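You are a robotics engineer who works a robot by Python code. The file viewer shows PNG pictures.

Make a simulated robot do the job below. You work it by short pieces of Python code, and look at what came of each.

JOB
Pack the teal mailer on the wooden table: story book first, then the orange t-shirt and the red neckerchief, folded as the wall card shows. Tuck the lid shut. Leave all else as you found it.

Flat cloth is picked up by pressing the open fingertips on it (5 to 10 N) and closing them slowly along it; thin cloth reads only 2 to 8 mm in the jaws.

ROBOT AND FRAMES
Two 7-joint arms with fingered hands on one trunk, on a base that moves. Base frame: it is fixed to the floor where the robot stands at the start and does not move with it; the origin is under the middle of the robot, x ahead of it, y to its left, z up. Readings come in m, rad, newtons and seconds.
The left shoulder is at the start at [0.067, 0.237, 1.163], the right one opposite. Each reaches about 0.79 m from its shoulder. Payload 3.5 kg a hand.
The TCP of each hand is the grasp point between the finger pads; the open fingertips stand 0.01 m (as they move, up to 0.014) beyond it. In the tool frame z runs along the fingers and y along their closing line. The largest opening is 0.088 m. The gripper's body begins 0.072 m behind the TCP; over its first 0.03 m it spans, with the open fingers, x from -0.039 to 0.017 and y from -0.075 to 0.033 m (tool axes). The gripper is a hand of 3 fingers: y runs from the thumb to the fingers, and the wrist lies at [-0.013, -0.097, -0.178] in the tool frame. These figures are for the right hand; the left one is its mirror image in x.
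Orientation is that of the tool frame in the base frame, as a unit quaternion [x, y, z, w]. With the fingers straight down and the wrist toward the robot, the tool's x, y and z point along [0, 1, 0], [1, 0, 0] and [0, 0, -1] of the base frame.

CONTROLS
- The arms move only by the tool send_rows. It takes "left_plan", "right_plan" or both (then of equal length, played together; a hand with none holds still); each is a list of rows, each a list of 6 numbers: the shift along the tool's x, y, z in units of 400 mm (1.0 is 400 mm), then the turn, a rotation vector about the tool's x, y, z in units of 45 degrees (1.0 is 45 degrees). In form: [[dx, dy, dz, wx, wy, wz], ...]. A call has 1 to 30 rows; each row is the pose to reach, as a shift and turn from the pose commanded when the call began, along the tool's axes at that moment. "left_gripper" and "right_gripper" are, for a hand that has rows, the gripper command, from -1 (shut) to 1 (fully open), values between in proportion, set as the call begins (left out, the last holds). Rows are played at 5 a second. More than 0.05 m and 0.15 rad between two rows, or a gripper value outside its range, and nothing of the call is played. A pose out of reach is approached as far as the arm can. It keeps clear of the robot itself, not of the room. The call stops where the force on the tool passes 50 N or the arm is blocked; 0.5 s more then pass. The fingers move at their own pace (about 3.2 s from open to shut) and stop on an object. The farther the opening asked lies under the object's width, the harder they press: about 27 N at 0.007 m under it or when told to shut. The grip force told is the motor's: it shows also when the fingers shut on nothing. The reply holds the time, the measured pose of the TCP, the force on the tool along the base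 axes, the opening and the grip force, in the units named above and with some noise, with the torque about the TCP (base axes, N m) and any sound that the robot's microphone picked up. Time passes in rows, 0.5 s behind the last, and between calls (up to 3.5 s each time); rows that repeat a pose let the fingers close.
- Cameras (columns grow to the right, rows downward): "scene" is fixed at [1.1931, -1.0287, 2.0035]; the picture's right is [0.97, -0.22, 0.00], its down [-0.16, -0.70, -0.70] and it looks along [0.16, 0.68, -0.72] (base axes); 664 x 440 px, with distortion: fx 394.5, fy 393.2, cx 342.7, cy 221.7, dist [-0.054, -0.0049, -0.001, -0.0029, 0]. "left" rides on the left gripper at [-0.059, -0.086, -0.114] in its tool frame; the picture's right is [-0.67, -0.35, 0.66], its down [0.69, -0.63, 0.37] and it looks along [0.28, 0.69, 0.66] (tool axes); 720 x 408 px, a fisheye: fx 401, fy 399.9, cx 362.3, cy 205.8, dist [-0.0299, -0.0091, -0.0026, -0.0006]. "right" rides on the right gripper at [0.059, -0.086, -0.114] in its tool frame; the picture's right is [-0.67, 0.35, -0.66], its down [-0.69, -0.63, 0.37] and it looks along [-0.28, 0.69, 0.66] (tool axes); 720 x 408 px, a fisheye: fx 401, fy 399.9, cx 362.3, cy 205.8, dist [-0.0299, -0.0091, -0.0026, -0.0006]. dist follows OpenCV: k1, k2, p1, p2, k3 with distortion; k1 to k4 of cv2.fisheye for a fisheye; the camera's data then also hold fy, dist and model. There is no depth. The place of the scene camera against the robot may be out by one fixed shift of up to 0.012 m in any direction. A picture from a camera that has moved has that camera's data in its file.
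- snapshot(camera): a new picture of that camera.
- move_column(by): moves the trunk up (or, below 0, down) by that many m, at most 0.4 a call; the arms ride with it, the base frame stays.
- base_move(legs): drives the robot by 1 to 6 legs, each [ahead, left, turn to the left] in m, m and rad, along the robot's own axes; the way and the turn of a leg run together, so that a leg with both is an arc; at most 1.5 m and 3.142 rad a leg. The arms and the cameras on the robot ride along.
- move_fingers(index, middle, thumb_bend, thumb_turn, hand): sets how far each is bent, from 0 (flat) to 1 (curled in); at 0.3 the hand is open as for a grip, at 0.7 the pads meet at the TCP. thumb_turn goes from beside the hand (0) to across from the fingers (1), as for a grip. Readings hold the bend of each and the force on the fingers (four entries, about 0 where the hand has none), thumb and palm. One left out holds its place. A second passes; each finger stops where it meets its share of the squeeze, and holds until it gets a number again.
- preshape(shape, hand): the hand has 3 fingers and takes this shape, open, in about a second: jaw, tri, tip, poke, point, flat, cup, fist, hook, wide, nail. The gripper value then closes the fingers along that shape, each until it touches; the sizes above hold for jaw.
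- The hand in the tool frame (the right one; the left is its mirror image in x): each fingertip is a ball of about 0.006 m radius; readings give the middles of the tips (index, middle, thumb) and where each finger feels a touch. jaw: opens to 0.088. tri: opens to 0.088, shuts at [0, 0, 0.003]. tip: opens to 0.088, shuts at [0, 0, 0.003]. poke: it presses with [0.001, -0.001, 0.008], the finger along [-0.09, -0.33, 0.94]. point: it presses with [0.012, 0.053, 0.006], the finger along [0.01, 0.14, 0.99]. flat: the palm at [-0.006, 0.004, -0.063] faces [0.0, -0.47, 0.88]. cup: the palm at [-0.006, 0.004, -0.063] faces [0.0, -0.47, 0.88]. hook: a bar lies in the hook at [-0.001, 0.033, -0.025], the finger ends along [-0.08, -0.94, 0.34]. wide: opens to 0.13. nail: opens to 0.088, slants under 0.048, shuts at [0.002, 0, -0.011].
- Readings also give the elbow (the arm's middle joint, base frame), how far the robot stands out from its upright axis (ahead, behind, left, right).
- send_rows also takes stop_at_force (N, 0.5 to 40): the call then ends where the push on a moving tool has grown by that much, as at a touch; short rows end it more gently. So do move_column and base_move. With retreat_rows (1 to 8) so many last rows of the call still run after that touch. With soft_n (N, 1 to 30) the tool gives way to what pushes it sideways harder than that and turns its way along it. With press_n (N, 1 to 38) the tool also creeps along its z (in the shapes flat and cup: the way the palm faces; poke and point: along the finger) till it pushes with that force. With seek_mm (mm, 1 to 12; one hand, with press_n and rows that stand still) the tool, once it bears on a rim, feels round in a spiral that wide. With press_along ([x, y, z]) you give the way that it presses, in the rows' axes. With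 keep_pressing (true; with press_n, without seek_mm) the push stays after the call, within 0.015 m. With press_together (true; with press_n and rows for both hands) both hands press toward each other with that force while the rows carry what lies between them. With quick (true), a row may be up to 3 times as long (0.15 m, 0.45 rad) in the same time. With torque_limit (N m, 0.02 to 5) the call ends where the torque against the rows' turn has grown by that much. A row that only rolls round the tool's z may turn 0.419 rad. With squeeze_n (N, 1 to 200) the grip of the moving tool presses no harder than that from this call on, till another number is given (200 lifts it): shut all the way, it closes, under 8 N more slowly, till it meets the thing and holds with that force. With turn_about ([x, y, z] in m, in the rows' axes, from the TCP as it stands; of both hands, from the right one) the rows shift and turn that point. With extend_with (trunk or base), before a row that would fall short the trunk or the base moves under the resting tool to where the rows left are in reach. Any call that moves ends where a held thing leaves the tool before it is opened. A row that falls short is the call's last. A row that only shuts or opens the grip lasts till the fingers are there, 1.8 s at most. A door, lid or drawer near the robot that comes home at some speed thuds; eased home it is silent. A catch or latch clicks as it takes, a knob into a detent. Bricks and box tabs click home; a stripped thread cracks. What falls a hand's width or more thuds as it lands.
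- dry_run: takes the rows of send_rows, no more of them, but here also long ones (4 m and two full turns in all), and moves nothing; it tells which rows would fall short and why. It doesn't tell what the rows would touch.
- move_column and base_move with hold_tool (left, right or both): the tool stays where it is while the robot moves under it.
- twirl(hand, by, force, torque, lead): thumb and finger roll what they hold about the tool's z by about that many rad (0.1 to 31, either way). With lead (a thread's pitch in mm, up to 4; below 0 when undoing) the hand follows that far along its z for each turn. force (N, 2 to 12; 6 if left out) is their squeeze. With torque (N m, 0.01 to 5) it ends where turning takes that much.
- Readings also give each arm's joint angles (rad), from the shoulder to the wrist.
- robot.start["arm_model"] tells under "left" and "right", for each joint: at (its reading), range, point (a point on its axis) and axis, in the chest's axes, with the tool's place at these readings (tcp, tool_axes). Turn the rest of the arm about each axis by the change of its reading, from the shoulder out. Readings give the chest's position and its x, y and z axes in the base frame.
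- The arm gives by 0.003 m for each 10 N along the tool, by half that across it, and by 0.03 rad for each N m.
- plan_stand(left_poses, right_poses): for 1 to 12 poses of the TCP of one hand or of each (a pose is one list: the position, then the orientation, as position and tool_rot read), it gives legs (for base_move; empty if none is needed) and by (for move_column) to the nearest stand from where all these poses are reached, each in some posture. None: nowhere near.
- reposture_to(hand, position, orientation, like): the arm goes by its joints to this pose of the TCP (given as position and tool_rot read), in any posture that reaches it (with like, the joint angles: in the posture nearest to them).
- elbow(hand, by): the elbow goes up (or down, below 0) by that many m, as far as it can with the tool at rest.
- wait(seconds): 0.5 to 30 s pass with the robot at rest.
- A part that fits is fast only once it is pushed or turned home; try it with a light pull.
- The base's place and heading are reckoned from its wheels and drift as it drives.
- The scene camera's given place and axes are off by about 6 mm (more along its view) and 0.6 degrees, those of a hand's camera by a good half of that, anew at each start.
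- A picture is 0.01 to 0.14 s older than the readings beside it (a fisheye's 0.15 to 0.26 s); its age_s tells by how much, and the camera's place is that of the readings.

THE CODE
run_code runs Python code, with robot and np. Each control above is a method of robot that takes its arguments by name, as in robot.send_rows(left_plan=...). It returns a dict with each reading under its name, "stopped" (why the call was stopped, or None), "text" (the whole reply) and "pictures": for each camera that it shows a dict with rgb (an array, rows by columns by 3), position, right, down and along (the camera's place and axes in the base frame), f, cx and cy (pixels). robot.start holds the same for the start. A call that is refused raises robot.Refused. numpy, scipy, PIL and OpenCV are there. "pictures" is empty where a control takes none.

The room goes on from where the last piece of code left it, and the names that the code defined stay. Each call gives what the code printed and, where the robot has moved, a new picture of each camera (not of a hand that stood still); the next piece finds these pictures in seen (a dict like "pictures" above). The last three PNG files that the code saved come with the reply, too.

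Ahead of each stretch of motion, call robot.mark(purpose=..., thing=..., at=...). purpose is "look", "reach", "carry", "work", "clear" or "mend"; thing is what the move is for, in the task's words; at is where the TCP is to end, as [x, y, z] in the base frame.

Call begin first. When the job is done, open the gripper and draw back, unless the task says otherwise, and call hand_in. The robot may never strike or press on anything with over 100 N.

Request:
begin()

```text
The code runs in /workdir/runs/start0.
time_s: 0.0
left_position: [0.5047, 0.2441, 0.9798]
left_tool_rot: [0.707, 0.707, -0.001, -0.001]
left_contact_force: [0.0, 0.0, 0.0]
left_ft_torque: [0.0, 0.0, 0.0]
left_width: 0.0876
left_finger_force: 0.0
left_shape: jaw
left_bend: [0.3, 0.3, 0.3, 0.97]
left_finger forces: [0.0, 0.0, 0.1, 0.0, 0.0, 0.0]
left_fingertips: [[-0.0049, 0.0493, 0.0017], [0.0083, 0.0504, 0.003], [-0.0003, -0.0504, 0.0016]]
left_joint angles: [1.051, 1.281, -0.822, 2.115, 1.429, -1.583, 1.557]
left_elbow: [0.235, 0.487, 1.14]
right_position: [0.5397, -0.1493, 0.927]
right_tool_rot: [0.707, 0.708, -0.001, 0.0]
right_contact_force: [0.0, 0.0, 0.0]
right_ft_torque: [0.0, 0.0, 0.0]
right_width: 0.0876
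right_finger_force: 0.0
right_shape: jaw
right_bend: [0.3, 0.3, 0.3, 0.97]
right_finger forces: [0.1, 0.1, 0.0, 0.1, 0.1, 0.0]
right_fingertips: [[0.0048, 0.0496, 0.0014], [-0.0092, 0.0501, 0.0032], [-0.0001, -0.05, 0.0012]]
right_joint angles: [2.007, 0.937, -2.126, 1.923, -2.443, 0.93, -1.618]
right_elbow: [0.324, -0.356, 1.286]
trunk travel left (down, up): [-0.236, 0.219]
robot x, y, heading: [0.0008, 0.0008, -0.001]
stands out: [0.6, 0.26, 0.56, 0.43]
chest position: [0.0123, 0.0006, 1.159]
chest axes: [[0.9914, -0.0001, -0.1307], [0.0, 1.0, -0.0006], [0.1307, 0.0005, 0.9914]]
at 0 s; pictures: scene, right, left
```

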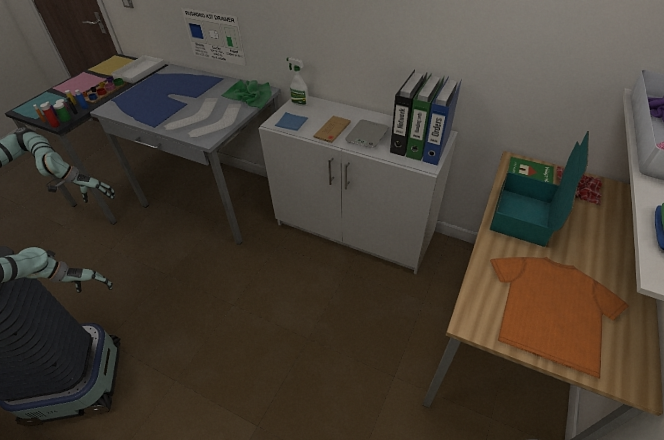

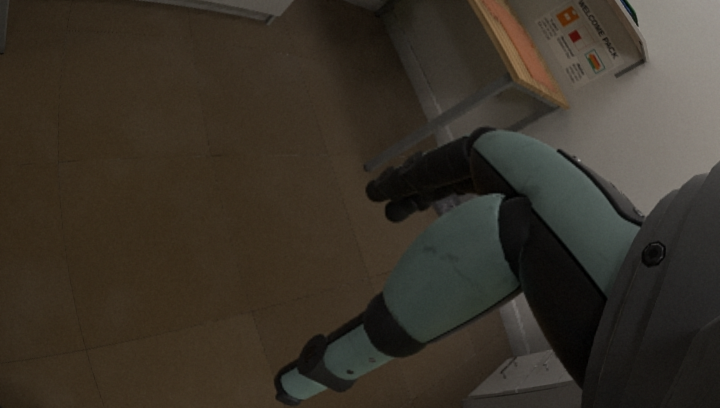

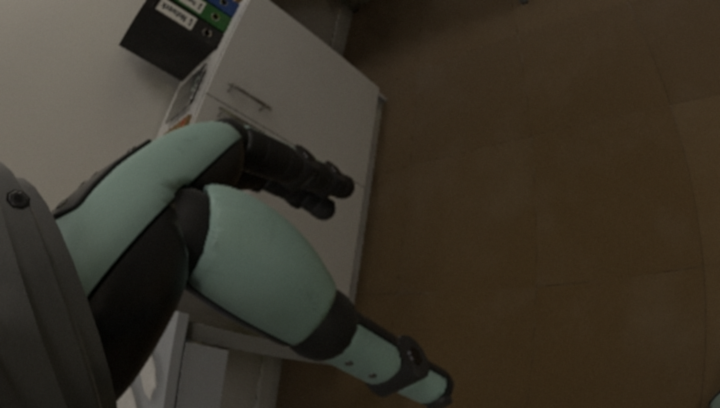

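```python
import numpy as np, cv2, os, json
from PIL import Image
print(robot.start.keys())
for k,v in robot.start.items():
    if k not in ('pictures','text'): print(k, v)
for k,p in robot.start['pictures'].items():
    print(k,{a:(b if a!='rgb' else b.shape) for a,b in p.items()})
def crop(p,x0,y0,x1,y1,s,name):
    im=Image.fromarray(p['rgb'] if isinstance(p,dict) else p).crop((x0,y0,x1,y1)); im=im.resize((int((x1-x0)*s),int((y1-y0)*s)),Image.BICUBIC); im.save(name); return im
P=robot.start['pictures']
crop(P['scene'],440,110,664,420,4,'a.png')
crop(P['right'],500,0,680,130,6,'b.png')
print(os.getcwd(), os.listdir('.'))
```

```text
dict_keys(['stopped', 'text', 'time_s', 'left_position', 'left_tool_rot', 'left_contact_force', 'left_ft_torque', 'left_width', 'left_finger_force', 'left_shape', 'left_bend', 'left_finger forces', 'left_fingertips', 'left_joint angles', 'left_elbow', 'right_position', 'right_tool_rot', 'right_contact_force', 'right_ft_torque', 'right_width', 'right_finger_force', 'right_shape', 'right_bend', 'right_finger forces', 'right_fingertips', 'right_joint angles', 'right_elbow', 'trunk travel left (down, up)', 'robot x, y, heading', 'stands out', 'chest position', 'chest axes', 'pictures', 'arm_model'])
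stopped None
time_s 0.0
left_position [0.5047, 0.2441, 0.9798]
left_tool_rot [0.707, 0.707, -0.001, -0.001]
left_contact_force [0.0, 0.0, 0.0]
left_ft_torque [0.0, 0.0, 0.0]
left_width 0.0876
left_finger_force 0.0
left_shape jaw
left_bend [0.3, 0.3, 0.3, 0.97]
left_finger forces [0.0, 0.0, 0.1, 0.0, 0.0, 0.0]
left_fingertips [[-0.0049, 0.0493, 0.0017], [0.0083, 0.0504, 0.003], [-0.0003, -0.0504, 0.0016]]
left_joint angles [1.051, 1.281, -0.822, 2.115, 1.429, -1.583, 1.557]
left_elbow [0.235, 0.487, 1.14]
right_position [0.5397, -0.1493, 0.927]
right_tool_rot [0.707, 0.708, -0.001, 0.0]
right_contact_force [0.0, 0.0, 0.0]
right_ft_torque [0.0, 0.0, 0.0]
right_width 0.0876
right_finger_force 0.0
right_shape jaw
right_bend [0.3, 0.3, 0.3, 0.97]
right_finger forces [0.1, 0.1, 0.0, 0.1, 0.1, 0.0]
right_fingertips [[0.0048, 0.0496, 0.0014], [-0.0092, 0.0501, 0.0032], [-0.0001, -0.05, 0.0012]]
right_joint angles [2.007, 0.937, -2.126, 1.923, -2.443, 0.93, -1.618]
right_elbow [0.324, -0.356, 1.286]
trunk travel left (down, up) [-0.236, 0.219]
robot x, y, heading [0.0008, 0.0008, -0.001]
stands out [0.6, 0.26, 0.56, 0.43]
chest position [0.0123, 0.0006, 1.159]
chest axes [[0.9914, -0.0001, -0.1307], [0.0, 1.0, -0.0006], [0.1307, 0.0005, 0.9914]]
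arm_model {'left': {'at': [1.05086, 1.28125, -0.82257, 2.11569, 1.42925, -1.58232, 1.55596], 'range': [[-1.15192, 2.96706], [-0.40143, 2.56563], [-2.56563, 2.56563], [0.03491, 2.51327], [-2.86234, 2.86234], [-2.86234, 2.86234], [-3.00197, 3.00197]], 'point': [[0.036, 0.1724, 0.0009], [0.0533, 0.2368, 0.0106], [0.0969, 0.3159, 0.0091], [0.2236, 0.4868, 0.0102], [0.2934, 0.4227, 0.0252], [0.3888, 0.2556, 0.053], [0.4273, 0.2556, 0.0137]], 'axis': [[0.001, -0.9552, -0.296], [0.4942, -0.2569, 0.8306], [-0.4825, -0.8757, 0.0162], [0.1298, -0.0898, -0.9875], [-0.4907, 0.8596, -0.1427], [-0.9682, -0.0123, -0.2499], [-0.7007, -0.0006, 0.7134]], 'slides': [False, False, False, False, False, False, False], 'tcp': [0.508, 0.2431, -0.1107], 'tool_axes': [[0.0002, 1.0, 0.001], [0.9915, -0.0004, 0.1303], [0.1303, 0.001, -0.9915]]}, 'right': {'at': [2.0073, 0.93672, -2.12511, 1.92388, -2.44346, 0.92974, -1.61705], 'range': [[-1.15192, 2.96706], [-0.40143, 2.56563], [-2.56563, 2.56563], [0.03491, 2.51327], [-2.86234, 2.86234], [-2.86234, 2.86234], [-3.00197, 3.00197]], 'point': [[0.0361, -0.1736, 0.0007], [0.054, -0.2327, 0.0278], [0.1197, -0.2749, 0.0732], [0.2927, -0.3569, 0.1662], [0.3547, -0.2996, 0.1207], [0.4302, -0.1632, 0.0046], [0.4689, -0.1631, -0.0345]], 'axis': [[-0.0009, -0.9555, 0.295], [0.4256, -0.2673, -0.8645], [0.7271, -0.4677, 0.5026], [-0.0784, 0.6707, 0.7376], [0.3885, 0.7019, -0.597], [-0.2647, 0.0396, -0.9635], [0.7022, 0.0011, -0.712]], 'slides': [False, False, False, False, False, False, False], 'tcp': [0.5498, -0.1503, -0.1588], 'tool_axes': [[-0.0016, 1.0, 0.0], [0.9912, 0.0016, 0.1323], [0.1323, 0.0002, -0.9912]]}}
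scene {'position': array([ 1.1931, -1.0287,  2.0035]), 'right': array([ 0.9744, -0.2246,  0.    ]), 'down': array([-0.1614, -0.7001, -0.6956]), 'along': array([ 0.1562,  0.6778, -0.7184]), 'f': 394.5, 'cx': 342.7, 'cy': 221.7, 'fy': 393.2, 'dist': array([-0.054 , -0.0049, -0.001 , -0.0029,  0.    ]), 'model': 'radial', 'age_s': 0.086, 'rgb': (440, 664, 3)}
right {'position': array([ 0.4544, -0.0917,  1.0402]), 'right': array([ 0.3514, -0.669 ,  0.655 ]), 'down': array([-0.6293, -0.6867, -0.3639]), 'along': array([ 0.6932, -0.2843, -0.6623]), 'f': 401.0, 'cx': 362.3, 'cy': 205.8, 'fy': 399.9, 'dist': array([-0.0299, -0.0091, -0.0026, -0.0006]), 'model': 'fisheye', 'age_s': 0.171, 'rgb': (408, 720, 3)}
left {'position': array([0.4202, 0.1861, 1.0925]), 'right': array([-0.3517, -0.6695, -0.6543]), 'down': array([-0.6309,  0.6858, -0.3628]), 'along': array([ 0.6916,  0.2852, -0.6636]), 'f': 401.0, 'cx': 362.3, 'cy': 205.8, 'fy': 399.9, 'dist': array([-0.0299, -0.0091, -0.0026, -0.0006]), 'model': 'fisheye', 'age_s': 0.208, 'rgb': (408, 720, 3)}
/workdir/runs/start0 ['now.json', '.link', '.new', 'a.png', '.mark', '.shown', 'printed.txt', 'pics', 'b.png']
at 0 s; pictures: a.png, b.png
```

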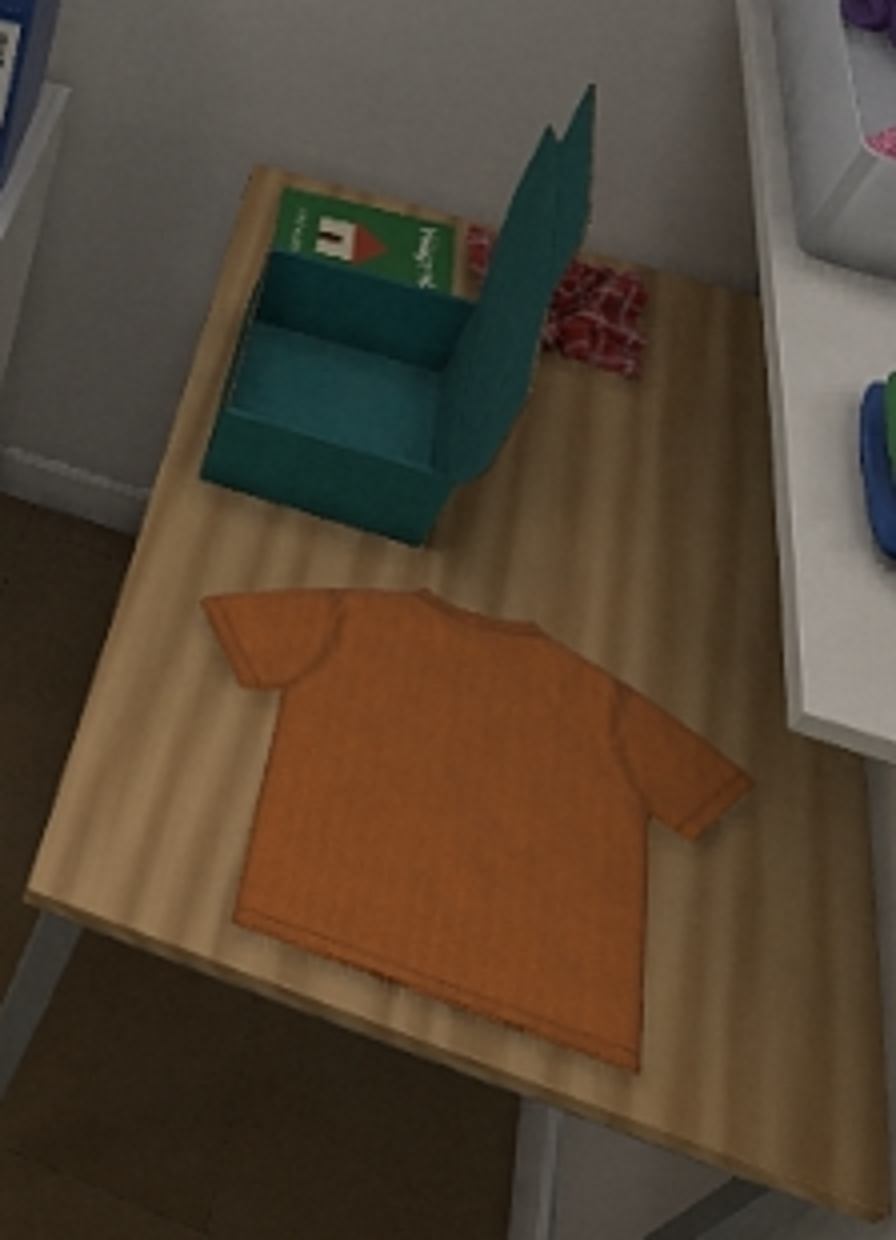

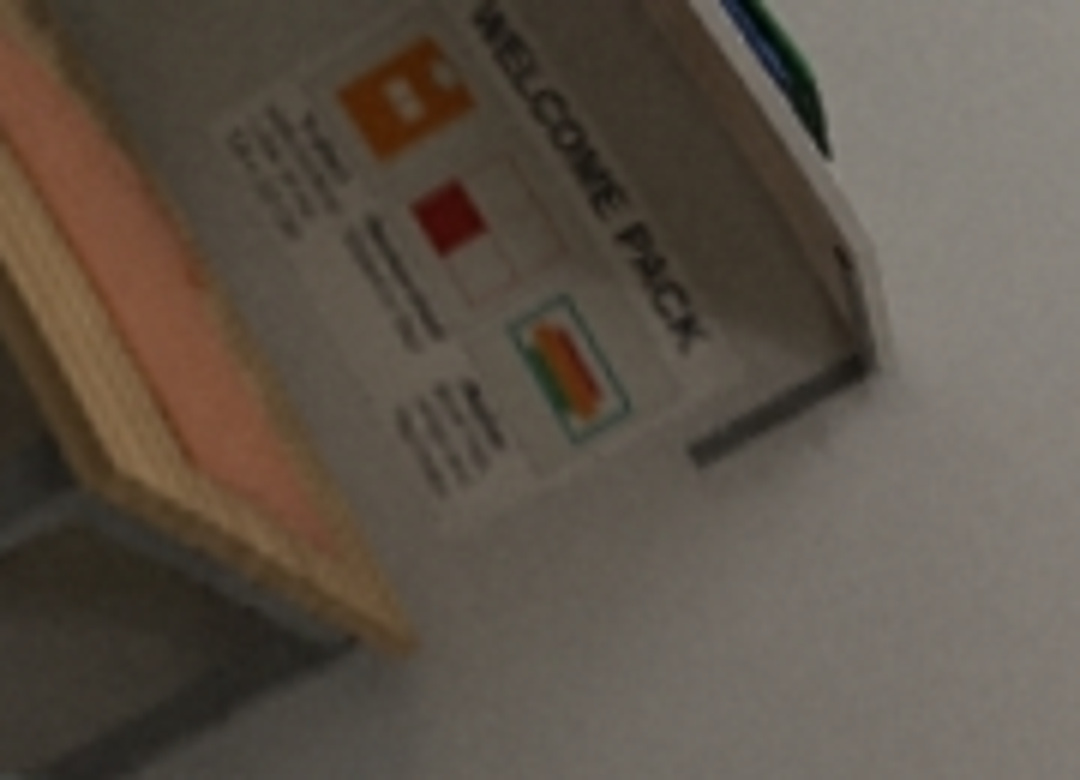

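```python
from scipy.spatial.transform import Rotation as R
def camR(p): 
    M=np.array([p['right'],p['down'],p['along']],float).T
    u,s,vt=np.linalg.svd(M); return u@vt
def Kof(p): return np.array([[p['f'],0,p['cx']],[0,p['fy'],p['cy']],[0,0,1.]])
def ray(p,uv):
    uv=np.array(uv,float).reshape(-1,1,2)
    if p['model']=='fisheye': n=cv2.fisheye.undistortPoints(uv,Kof(p),np.array(p['dist'],float))
    else: n=cv2.undistortPoints(uv,Kof(p),np.array(p['dist'],float))
    n=n.reshape(-1,2); d=np.c_[n,np.ones(len(n))]@camR(p).T
    d/=np.linalg.norm(d,axis=1)[:,None]
    return d
def proj(p,X):
    X=np.array(X,float).reshape(-1,3); c=(X-p['position'])@camR(p)
    d=np.array(p['dist'],float)
    if p['model']=='fisheye':
        r=np.hypot(c[:,0],c[:,1])+1e-12; th=np.arctan2(r,c[:,2]); t2=th*th
        td=th*(1+d[0]*t2+d[1]*t2**2+d[2]*t2**3+d[3]*t2**4)
        x=c[:,0]/r*td; y=c[:,1]/r*td
        bad=th>1.3
    else:
        x=c[:,0]/c[:,2]; y=c[:,1]/c[:,2]; r2=x*x+y*y
        k=1+d[0]*r2+d[1]*r2**2+d[4]*r2**3
        x,y=x*k+2*d[2]*x*y+d[3]*(r2+2*x*x), y*k+d[2]*(r2+2*y*y)+2*d[3]*x*y
        bad=(c[:,2]<=0)|(r2>2)
    o=np.c_[p['f']*x+p['cx'],p['fy']*y+p['cy']]; o[bad]=-1e4
    return o
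def onz(p,uv,z):
    d=ray(p,uv); t=(z-p['position'][2])/d[:,2]; return p['position']+d*t[:,None]
def onplane(p,uv,P0,n):
    d=ray(p,uv); n=np.array(n,float); t=((np.array(P0)-p['position'])@n)/(d@n); return p['position']+d*t[:,None]
def tri(*obs):
    A=np.zeros((3,3));b=np.zeros(3)
    for p,uv in obs:
        d=ray(p,uv)[0]; M=np.eye(3)-np.outer(d,d); A+=M; b+=M@p['position']
    X=np.linalg.solve(A,b)
    return X,[np.round(proj(p,X)[0]-np.array(uv),1) for p,uv in obs]
np.set_printoptions(precision=4,suppress=True,linewidth=160)
S0=P['scene'];R0=P['right']
def s4(x,y): return (440+x/4-0.5,110+y/4-0.5)
def r6(x,y): return (500+x/6-0.5,y/6-0.5)
print(tri((S0,s4(27,890)),(R0,r6(118,465))))
print(tri((S0,s4(888,1205)),(R0,r6(415,640))))
print(tri((S0,s4(235,920)),(R0,r6(195,468))))
print(tri((S0,s4(638,1070)),(R0,r6(335,555))))
print(tri((S0,(425,404)),(R0,(366,169))))
print('shelf',tri((S0,s4(803,712)),(R0,r6(890,345))))
for z in (0.72,0.75,0.78):
    print(z,onz(S0,[s4(27,890),s4(888,1205),s4(255,165),s4(760,295)],z))
```

```text
(array([ 1.6916, -0.4654,  0.7567]), [array([-0.3,  2.3]), array([-0.1, -2.4])])
(array([ 2.2568, -0.892 ,  0.752 ]), [array([-0.1,  1.7]), array([-0.1, -1.1])])
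(array([ 1.8525, -0.5393,  0.7607]), [array([-0.3,  3. ]), array([-0.1, -2.8])])
(array([ 2.1204, -0.741 ,  0.7568]), [array([-0.1,  2. ]), array([-0.1, -1.4])])
(array([ 1.737 , -0.4651, -0.0072]), [array([-0.8,  2.8]), array([-0.3, -3.2])])
shelf (array([ 1.984 , -0.7202,  1.2302]), [array([-0.3, 16.2]), array([ 0.7, -9.4])])
0.72 [[ 1.7108 -0.4406  0.72  ]
 [ 2.2884 -0.884   0.72  ]
 [ 2.4696  0.5186  0.72  ]
 [ 2.9952  0.1167  0.72  ]]
0.75 [[ 1.6987 -0.4543  0.75  ]
 [ 2.2628 -0.8874  0.75  ]
 [ 2.4398  0.4824  0.75  ]
 [ 2.9531  0.09    0.75  ]]
0.78 [[ 1.6866 -0.4681  0.78  ]
 [ 2.2372 -0.8908  0.78  ]
 [ 2.41    0.4462  0.78  ]
 [ 2.911   0.0632  0.78  ]]
at 0 s; pictures: none, as the robot has not moved
```

```python
ZT=0.75
TH=np.radians(-38.0); O=np.array([1.699,-0.454,0])
RT=R.from_euler('z',TH).as_matrix()
def W(p): return np.array(p,float)@RT.T+O      # table -> base
def T(p): return (np.array(p,float)-O)@RT      # base -> table
def ortho(p,u0,u1,v0,v1,z,res=0.001,name=None,grid=0.05,gain=1.0):
    # picture: up = +u (away from robot), right = -v
    us=np.arange(u1,u0,-res); vs=np.arange(v1,v0,-res)
    U,V=np.meshgrid(us,vs,indexing='ij')
    X=W(np.c_[U.ravel(),V.ravel(),np.full(U.size,z)])
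    uv=proj(p,X).astype(np.float32)
    im=cv2.remap(p['rgb'],uv[:,0].reshape(U.shape),uv[:,1].reshape(U.shape),cv2.INTER_CUBIC)
    im=np.clip(im.astype(float)*gain,0,255).astype(np.uint8)
    if grid:
        ov=im.copy()
        for u in np.arange(np.ceil(u0/grid)*grid,u1,grid):
            y=int(round((u1-u)/res)); cv2.line(ov,(0,y),(im.shape[1],y),(255,255,255),1)
        for v in np.arange(np.ceil(v0/grid)*grid,v1,grid):
            x=int(round((v1-v)/res)); cv2.line(ov,(x,0),(x,im.shape[0]),(255,255,255),1)
        im=cv2.addWeighted(im,0.8,ov,0.2,0)
        for u in np.arange(np.ceil(u0/grid)*grid,u1,grid):
            y=int(round((u1-u)/res)); cv2.putText(im,'%.2f'%u,(2,y-2),0,0.4,(255,255,0),1)
        for v in np.arange(np.ceil(v0/grid)*grid,v1,grid):
            x=int(round((v1-v)/res)); cv2.putText(im,'%.2f'%v,(x+2,12),0,0.4,(255,255,0),1)
    if name: Image.fromarray(im).save(name)
    return im
pics=[robot.snapshot(camera='scene')['pictures']['scene'] for i in range(6)]
S0a=dict(S0); S0a['rgb']=np.mean([p['rgb'] for p in pics],0).astype(np.uint8)
ortho(S0a,-0.1,0.8,-0.1,1.35,ZT,0.001,'a.png',gain=1.4)
pics=[robot.snapshot(camera='right')['pictures']['right'] for i in range(8)]
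R0a=dict(pics[0]); R0a['rgb']=np.mean([p['rgb'] for p in pics],0).astype(np.uint8)
def wallview(p,u,v0,v1,z0,z1,res,name,gain=1.5):
    zs=np.arange(z1,z0,-res); vs=np.arange(v1,v0,-res)
    Z,V=np.meshgrid(zs,vs,indexing='ij')
    X=W(np.c_[np.full(Z.size,u),V.ravel(),Z.ravel()])
    uv=proj(p,X).astype(np.float32)
    im=cv2.remap(p['rgb'],uv[:,0].reshape(Z.shape),uv[:,1].reshape(Z.shape),cv2.INTER_CUBIC)
    im=np.clip(im.astype(float)*gain,0,255).astype(np.uint8); Image.fromarray(im).save(name); return im
wallview(R0a,0.75,-0.1,0.8,0.7,1.3,0.0008,'b.png')
print(T([0,0,0]),T(S0['position']))
```

```text
[-1.6183 -0.6883  0.    ] [-0.0448 -0.7643  2.0035]
at 0 s; pictures: a.png, b.png
```

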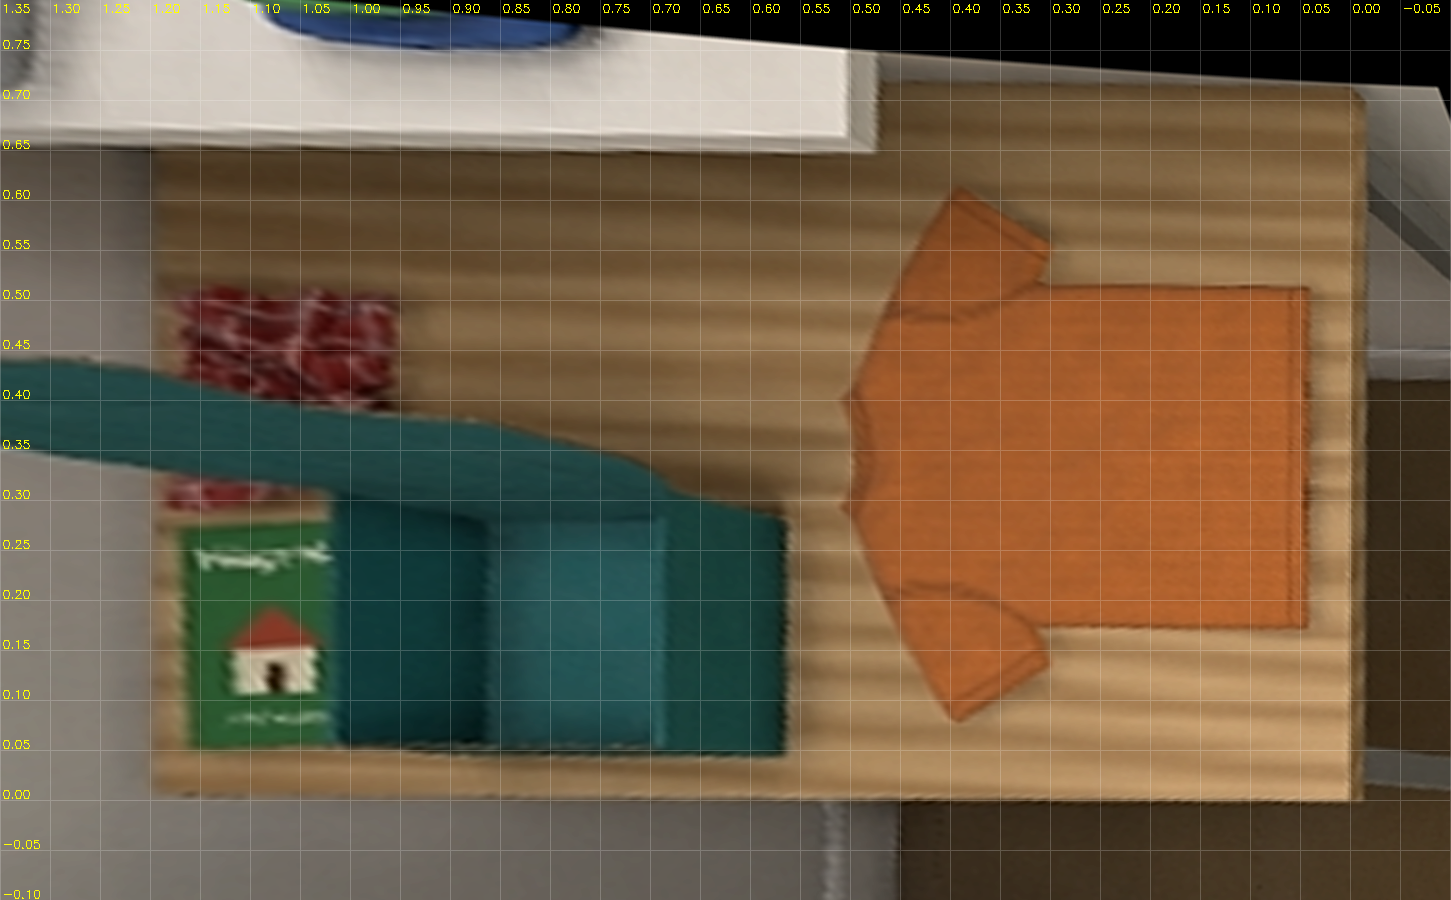

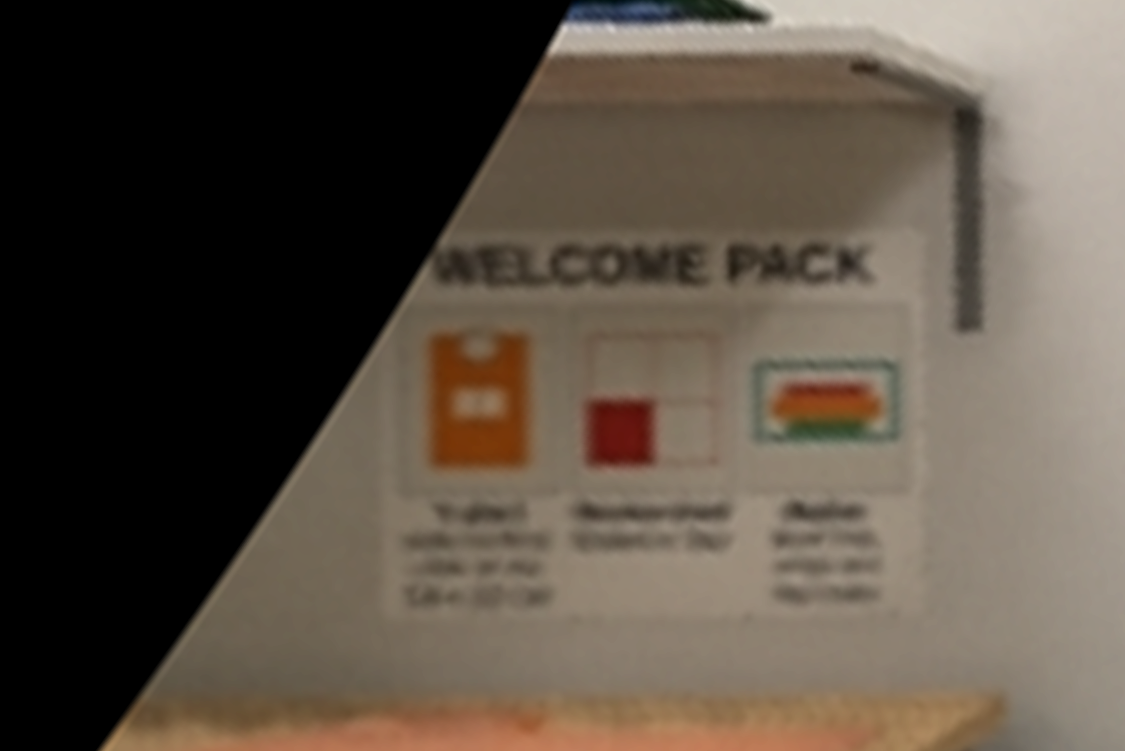

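```python
ortho(S0a,-2.2,0.9,-1.2,1.6,0.0,0.0025,'a.png',grid=0.2,gain=1.8)
ortho(R0a,-2.2,1.0,-1.8,1.4,0.0,0.003,'b.png',grid=0.2,gain=1.8)
crop(S0a,230,40,500,300,4,'c.png')
print('cab floor',T(onz(S0,[(417,274),(277,224),(434,228)],0)))
print('wall floor',T(onz(S0,[(440,233),(474,244),(245,172)],0)))
for z in (0.75,0.8,0.85): print('cab top',z,T(onz(S0,[(440,176),(260,127),(457,132)],z)))
print('shelf',T(tri((S0,s4(803,712)),(R0,r6(870,250)))[0]),tri((S0,s4(803,712)),(R0,r6(870,250)))[1])
print(T(onz(R0,[(366,169)],0)))
```

```text
cab floor [[-0.2475  0.7749  0.    ]
 [-1.2742  0.7775  0.    ]
 [-0.2604  1.2076  0.    ]]
wall floor [[-0.2094  1.1789  0.    ]
 [ 0.0283  1.1778  0.    ]
 [-1.8167  1.1677  0.    ]]
cab top 0.75 [[-0.251   0.8316  0.75  ]
 [-1.316   0.8273  0.75  ]
 [-0.2667  1.2645  0.75  ]]
cab top 0.8 [[-0.2428  0.7679  0.8   ]
 [-1.2653  0.7638  0.8   ]
 [-0.2579  1.1836  0.8   ]]
cab top 0.85 [[-0.2345  0.7043  0.85  ]
 [-1.2146  0.7003  0.85  ]
 [-0.249   1.1026  0.85  ]]
shelf [0.389  0.0024 1.2347] [array([0.1, 3.4]), array([ 0.1, -2. ])]
[[ 0.0231 -0.0036  0.    ]]
at 0 s; pictures: a.png, b.png, c.png
```

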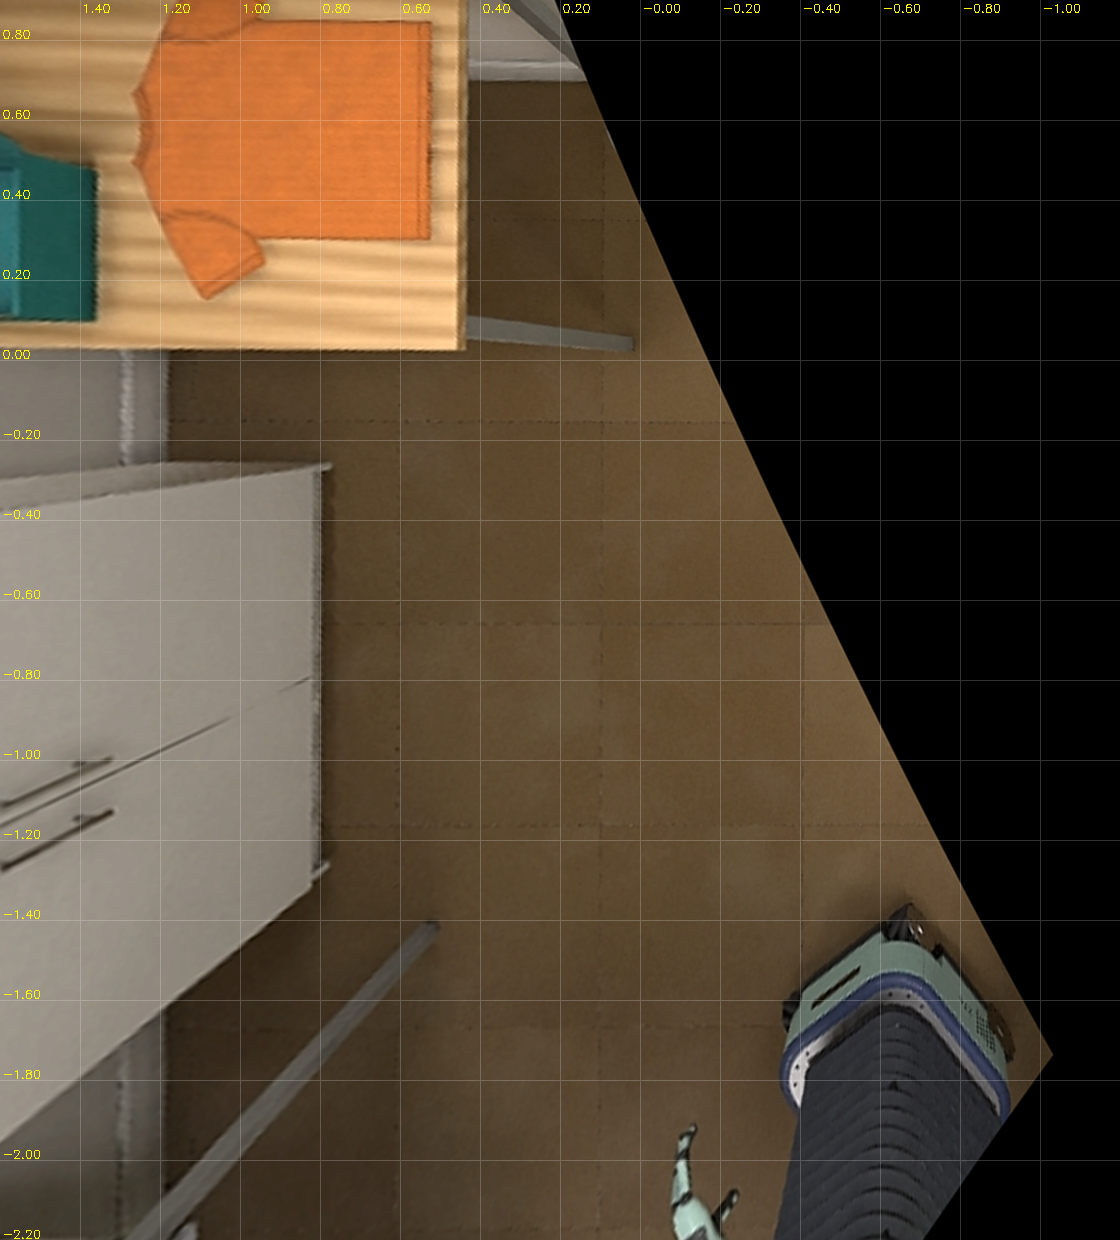

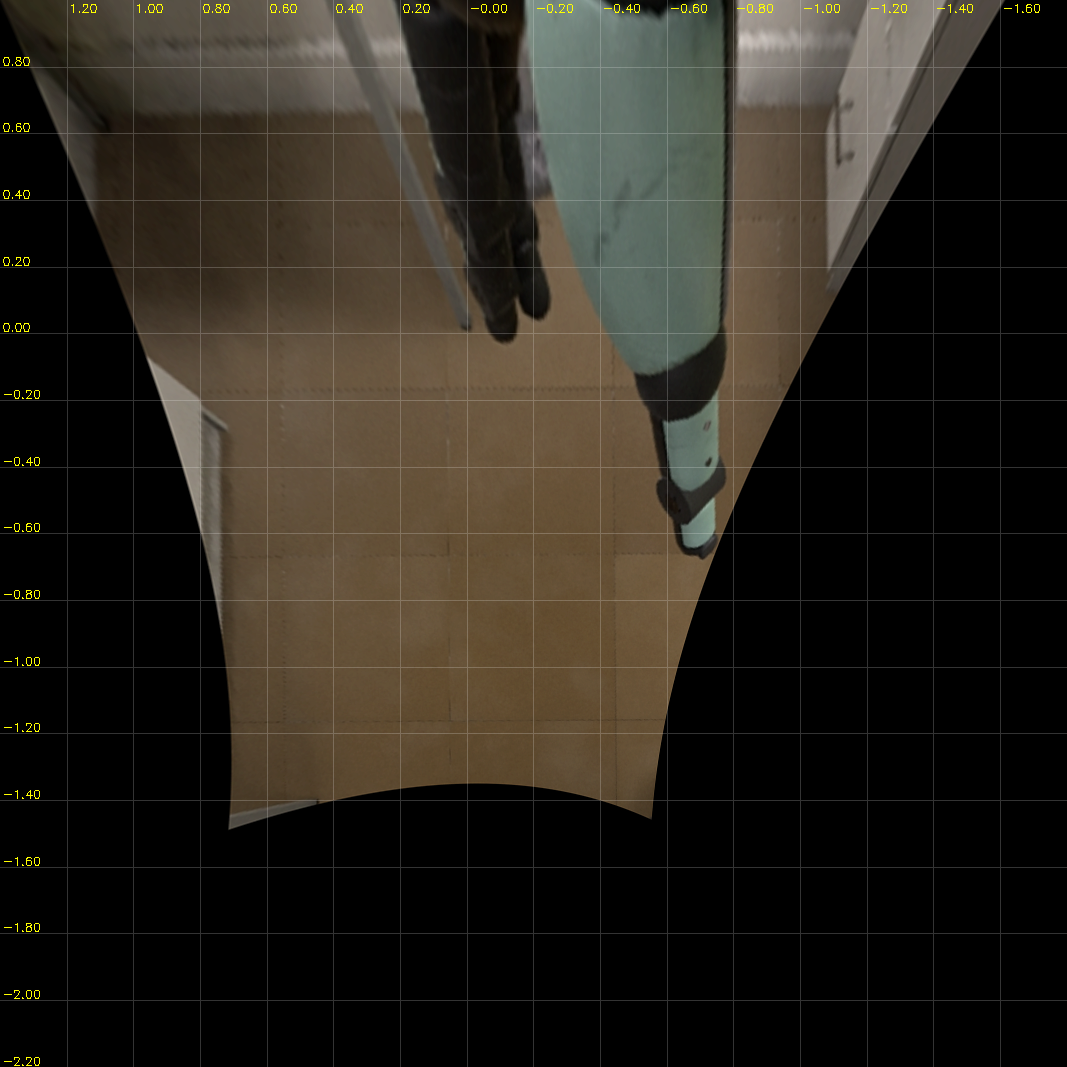

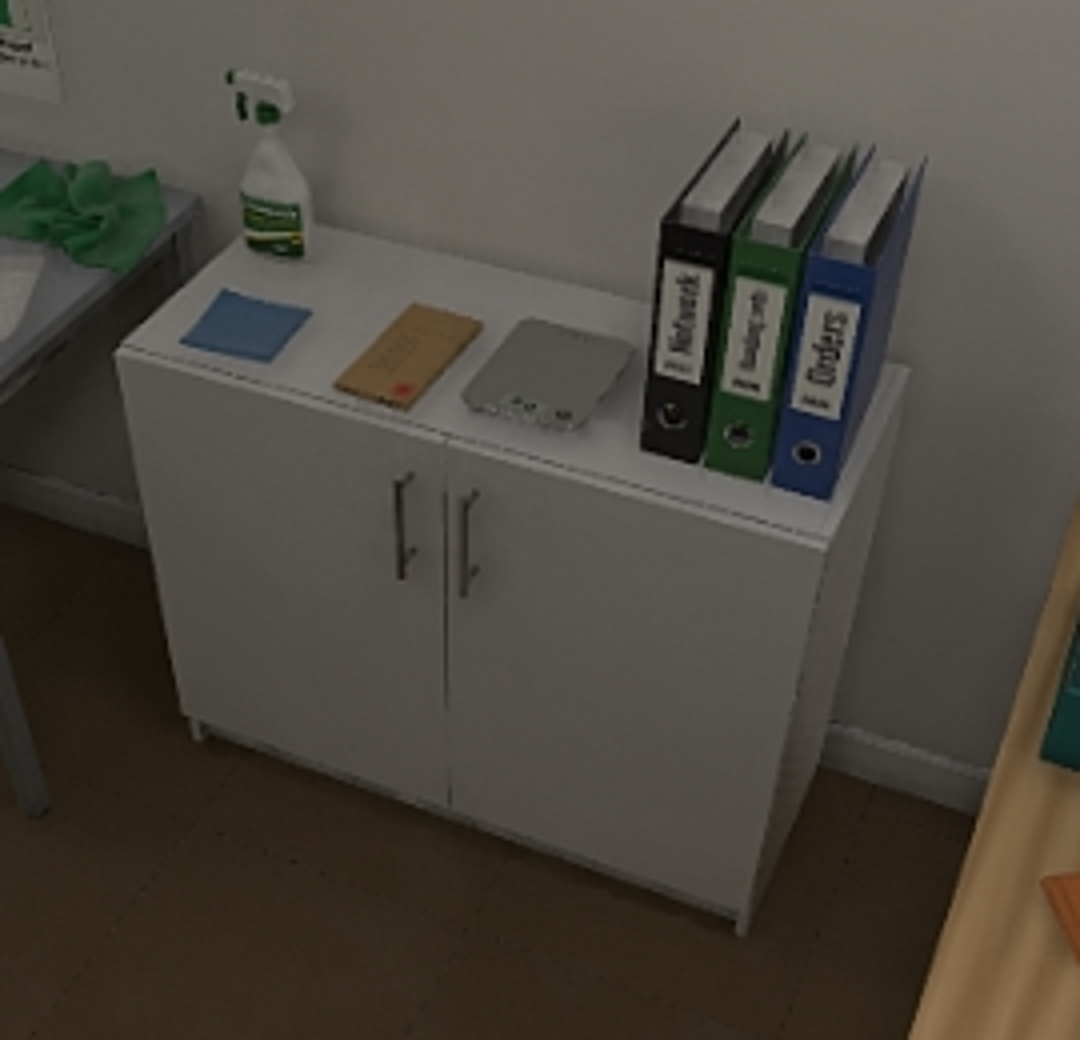

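```python
L0=P['left']
def cam_at(p,u,v,h):
    # camera p (as at start) if the base stands at table (u,v), heading h against the table
    Rb=R.from_euler('z',TH+h).as_matrix(); t=W([u,v,0])
    q=dict(p); q['position']=Rb@p['position']+t
    for k in ('right','down','along'): q[k]=Rb@p[k]
    return q
card=W([[0.71,0.48,1.11],[0.71,0.07,1.11],[0.71,0.07,0.82],[0.71,0.48,0.82]])
book=W([[0.055,1.0,.76],[0.055,1.17,.76],[0.28,1.17,.76],[0.28,1.0,.76]])
box=W([[0.045,0.565,.84],[0.045,0.865,.84],[0.28,0.865,.84],[0.28,0.565,.84],[0.33,0.865,1.15],[0.33,0.565,1.15]])
for st in [(-0.65,0.40,0.2),(-0.55,0.40,0.15),(-0.5,0.42,0.2),(-0.5,0.42,0.3),(-0.4,0.42,0.3)]:
    print(st)
    print(' card R',proj(cam_at(R0,*st),card).round().tolist())
    print(' box R',proj(cam_at(R0,*st),box).round().tolist())
    print(' book L',proj(cam_at(L0,*st),book).round().tolist())
    print(' box L',proj(cam_at(L0,*st),box).round().tolist())
    Rb=R.from_euler('z',st[2]).as_matrix()
    print(' elbowL',Rb@np.array([0.235,0.487,1.14])+[st[0],st[1],0],'handL',Rb@np.array([0.5047,0.2441,0.98])+[st[0],st[1],0])
crop(S0a,0,100,140,440,3,'a.png')
crop(S0a,480,120,620,260,8,'b.png')
```

```text
(-0.65, 0.4, 0.2)
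 card R [[571.0, -47.0], [667.0, 118.0], [565.0, 169.0], [469.0, 20.0]]
 box R [[220.0, -0.0], [114.0, -140.0], [244.0, -134.0], [358.0, -15.0], [394.0, -244.0], [547.0, -142.0]]
 book L [[296.0, 244.0], [232.0, 293.0], [230.0, 195.0], [283.0, 142.0]]
 box L [[536.0, -2.0], [321.0, 169.0], [301.0, 67.0], [446.0, -59.0], [148.0, -48.0], [293.0, -194.0]]
 elbowL [-0.5164  0.924   1.14  ] handL [-0.2039  0.7395  0.98  ]
(-0.55, 0.4, 0.15)
 card R [[549.0, -79.0], [663.0, 103.0], [550.0, 161.0], [437.0, -1.0]]
 box R [[91.0, 1.0], [-10000.0, -10000.0], [172.0, -150.0], [287.0, -37.0], [-10000.0, -10000.0], [507.0, -196.0]]
 book L [[294.0, 335.0], [229.0, 376.0], [219.0, 262.0], [274.0, 209.0]]
 box L [[579.0, 72.0], [319.0, 276.0], [289.0, 131.0], [456.0, -21.0], [106.0, 2.0], [269.0, -186.0]]
 elbowL [-0.3904  0.9166  1.14  ] handL [-0.0874  0.7168  0.98  ]
(-0.5, 0.42, 0.2)
 card R [[578.0, -47.0], [685.0, 150.0], [565.0, 206.0], [456.0, 33.0]]
 box R [[62.0, 68.0], [-10000.0, -10000.0], [172.0, -136.0], [295.0, 4.0], [-10000.0, -10000.0], [549.0, -174.0]]
 book L [[322.0, 335.0], [246.0, 374.0], [237.0, 251.0], [299.0, 197.0]]
 box L [[653.0, 68.0], [361.0, 275.0], [322.0, 114.0], [508.0, -38.0], [125.0, -33.0], [316.0, -222.0]]
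 elbowL [-0.3664  0.944   1.14  ] handL [-0.0539  0.7595  0.98  ]
(-0.5, 0.42, 0.3)
 card R [[618.0, 11.0], [706.0, 211.0], [586.0, 261.0], [493.0, 85.0]]
 box R [[114.0, 129.0], [47.0, -105.0], [221.0, -110.0], [348.0, 63.0], [411.0, -250.0], [614.0, -107.0]]
 book L [[347.0, 275.0], [263.0, 317.0], [262.0, 195.0], [330.0, 141.0]]
 box L [[684.0, 27.0], [398.0, 204.0], [361.0, 57.0], [549.0, -72.0], [176.0, -96.0], [374.0, -250.0]]
 elbowL [-0.4194  0.9547  1.14  ] handL [-0.09    0.8023  0.98  ]
(-0.4, 0.42, 0.3)
 card R [[622.0, 7.0], [717.0, 235.0], [582.0, 288.0], [479.0, 93.0]]
 box R [[-34.0, 199.0], [-10000.0, -10000.0], [153.0, -115.0], [274.0, 79.0], [-10000.0, -10000.0], [614.0, -149.0]]
 book L [[358.0, 355.0], [267.0, 383.0], [262.0, 244.0], [336.0, 193.0]]
 box L [[760.0, 115.0], [422.0, 311.0], [374.0, 105.0], [597.0, -43.0], [149.0, -78.0], [-10000.0, -10000.0]]
 elbowL [-0.3194  0.9547  1.14  ] handL [0.01   0.8023 0.98  ]
at 0 s; pictures: a.png, b.png
```

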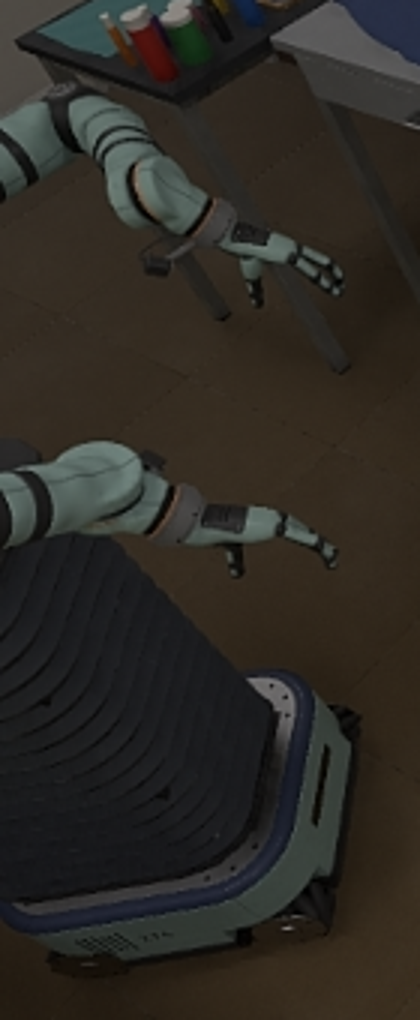

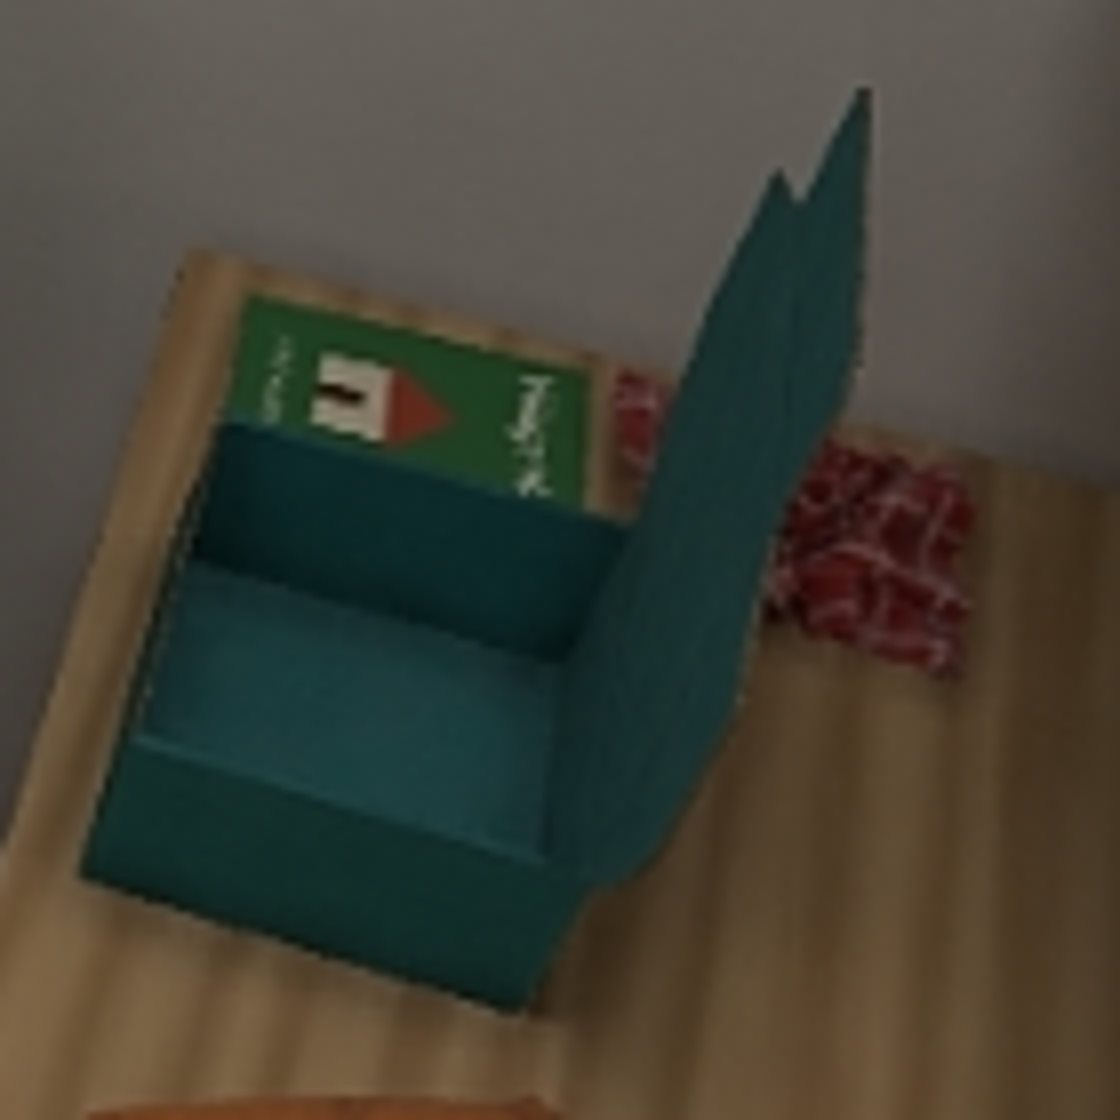

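```python
LAST=robot.start
def base_T(r=None):
    r=r or LAST; x,y,h=r['robot x, y, heading']; p=T([x,y,0]); return np.array([p[0],p[1],h-TH])
def leg_to(frm,to):
    d=np.array(to[:2])-np.array(frm[:2]); c,s=np.cos(frm[2]),np.sin(frm[2])
    d=np.array([c*d[0]+s*d[1],-s*d[0]+c*d[1]]); th=to[2]-frm[2]
    if abs(th)>1e-6:
        V=np.array([[np.sin(th),-(1-np.cos(th))],[1-np.cos(th),np.sin(th)]])/th; d=np.linalg.solve(V,d)
    return [float(d[0]),float(d[1]),float(th)]
l=leg_to(base_T(),(-0.95,-0.13,0.42)); print(l)
robot.mark(purpose='reach',thing='story book',at=W([0.1,1.0,0.9]).tolist())
r=robot.base_move(legs=[l]); LAST=r
print(r['text']); print(base_T())
```

```text
[0.8618175828174655, 0.13367751069839895, -0.24222511575784528]
time_s: 5.0
left_position: [1.3892, 0.1358, 0.9805]
left_tool_rot: [0.789, 0.614, -0.001, -0.001]
left_contact_force: [1.5, -1.1, 0.8]
left_ft_torque: [0.04, 0.27, 0.08]
left_width: 0.0876
left_finger_force: 0.1
left_shape: jaw
left_bend: [0.3, 0.3, 0.3, 0.97]
left_finger forces: [0.0, 0.1, 0.0, 0.1, 0.0, 0.0]
left_fingertips: [[-0.0049, 0.0493, 0.0017], [0.0083, 0.0504, 0.003], [-0.0003, -0.0504, 0.0016]]
left_joint angles: [1.051, 1.281, -0.822, 2.115, 1.431, -1.583, 1.557]
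left_elbow: [1.189, 0.438, 1.14]
right_position: [1.3267, -0.2542, 0.9275]
right_tool_rot: [0.789, 0.615, -0.001, 0.0]
right_contact_force: [0.6, -0.2, -0.1]
right_ft_torque: [0.24, 0.1, -0.01]
right_width: 0.0876
right_finger_force: 0.1
right_shape: jaw
right_bend: [0.3, 0.3, 0.3, 0.97]
right_finger forces: [0.0, 0.0, 0.0, 0.0, 0.1, 0.0]
right_fingertips: [[0.0048, 0.0496, 0.0014], [-0.0092, 0.0501, 0.0032], [-0.0001, -0.05, 0.0012]]
right_joint angles: [2.007, 0.937, -2.126, 1.923, -2.442, 0.93, -1.618]
right_elbow: [1.068, -0.402, 1.286]
trunk travel left (down, up): [-0.236, 0.219]
robot x, y, heading: [0.8414, 0.0212, -0.246]
stands out: [0.6, 0.26, 0.56, 0.43]
chest position: [0.8522, 0.0204, 1.1591]
chest axes: [[0.9612, -0.2433, -0.1297], [0.2453, 0.9694, -0.0003], [0.1258, -0.0316, 0.9916]]
[-0.9684 -0.1535  0.4172]
at 5 s; pictures: scene, right, left
```

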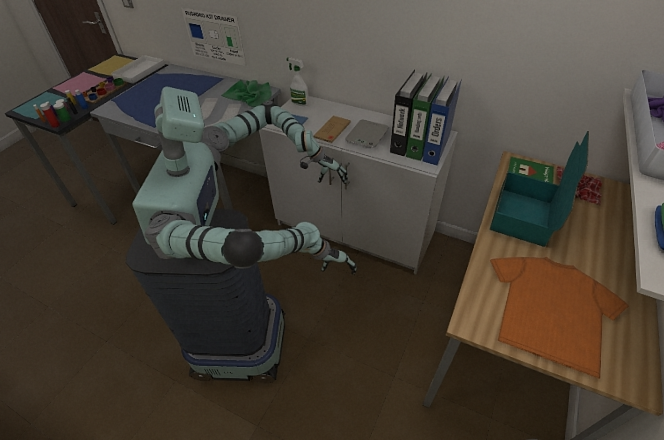

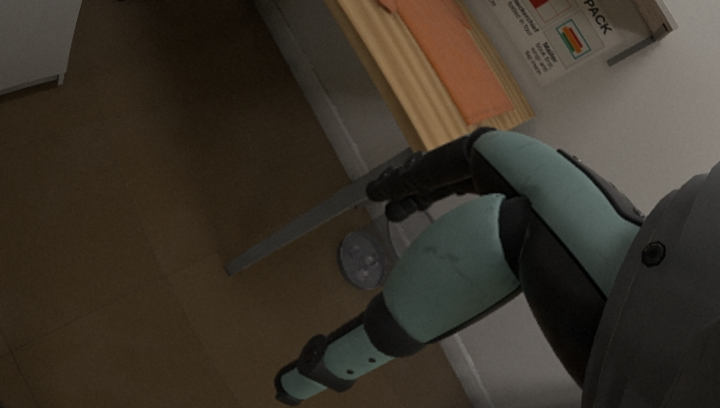

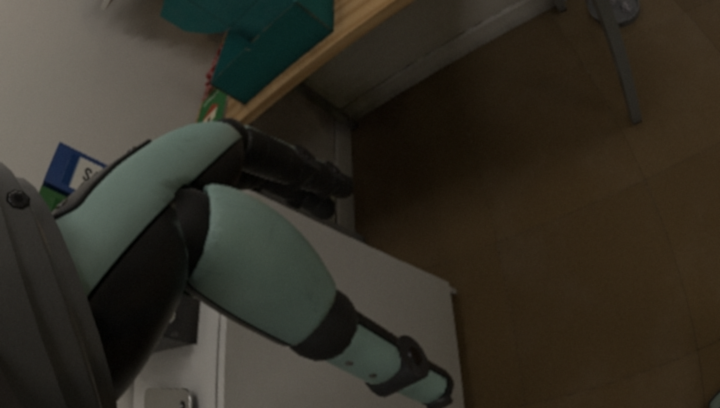

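```python
R1=seen['right'];L1=seen['left'];S1=seen['scene']
b=T(onz(S0,[(437,163.5),(390,151.5)],0.8)); print('binders',b)
print('top',T(onplane(S0,[(447,105)],W(b[0]),RT[:,1])))
st=(-0.50,0.19,0.26)
print(' card R',proj(cam_at(R0,*st),card).round().tolist())
print(' book L',proj(cam_at(L0,*st),book).round().tolist())
print(' box L',proj(cam_at(L0,*st),box).round().tolist())
if b[0][1]>0.83:
    l=leg_to(base_T(),st); print(l)
    r=robot.base_move(legs=[l]); LAST=r
    print(r['stopped'],base_T())
```

```text
binders [[-0.2824  0.8578  0.8   ]
 [-0.5302  0.8522  0.8   ]]
top [[-0.2918  0.8578  1.1218]]
 card R [[521.0, -111.0], [655.0, 77.0], [529.0, 144.0], [410.0, -29.0]]
 book L [[234.0, 350.0], [189.0, 371.0], [191.0, 269.0], [233.0, 233.0]]
 box L [[449.0, 191.0], [237.0, 320.0], [238.0, 176.0], [387.0, 45.0], [75.0, 65.0], [193.0, -118.0]]
[0.5564510468017195, 0.16861605977052152, -0.15722511575784526]
None [-0.5069  0.1815  0.2502]
at 9 s; pictures: scene, right, left
```

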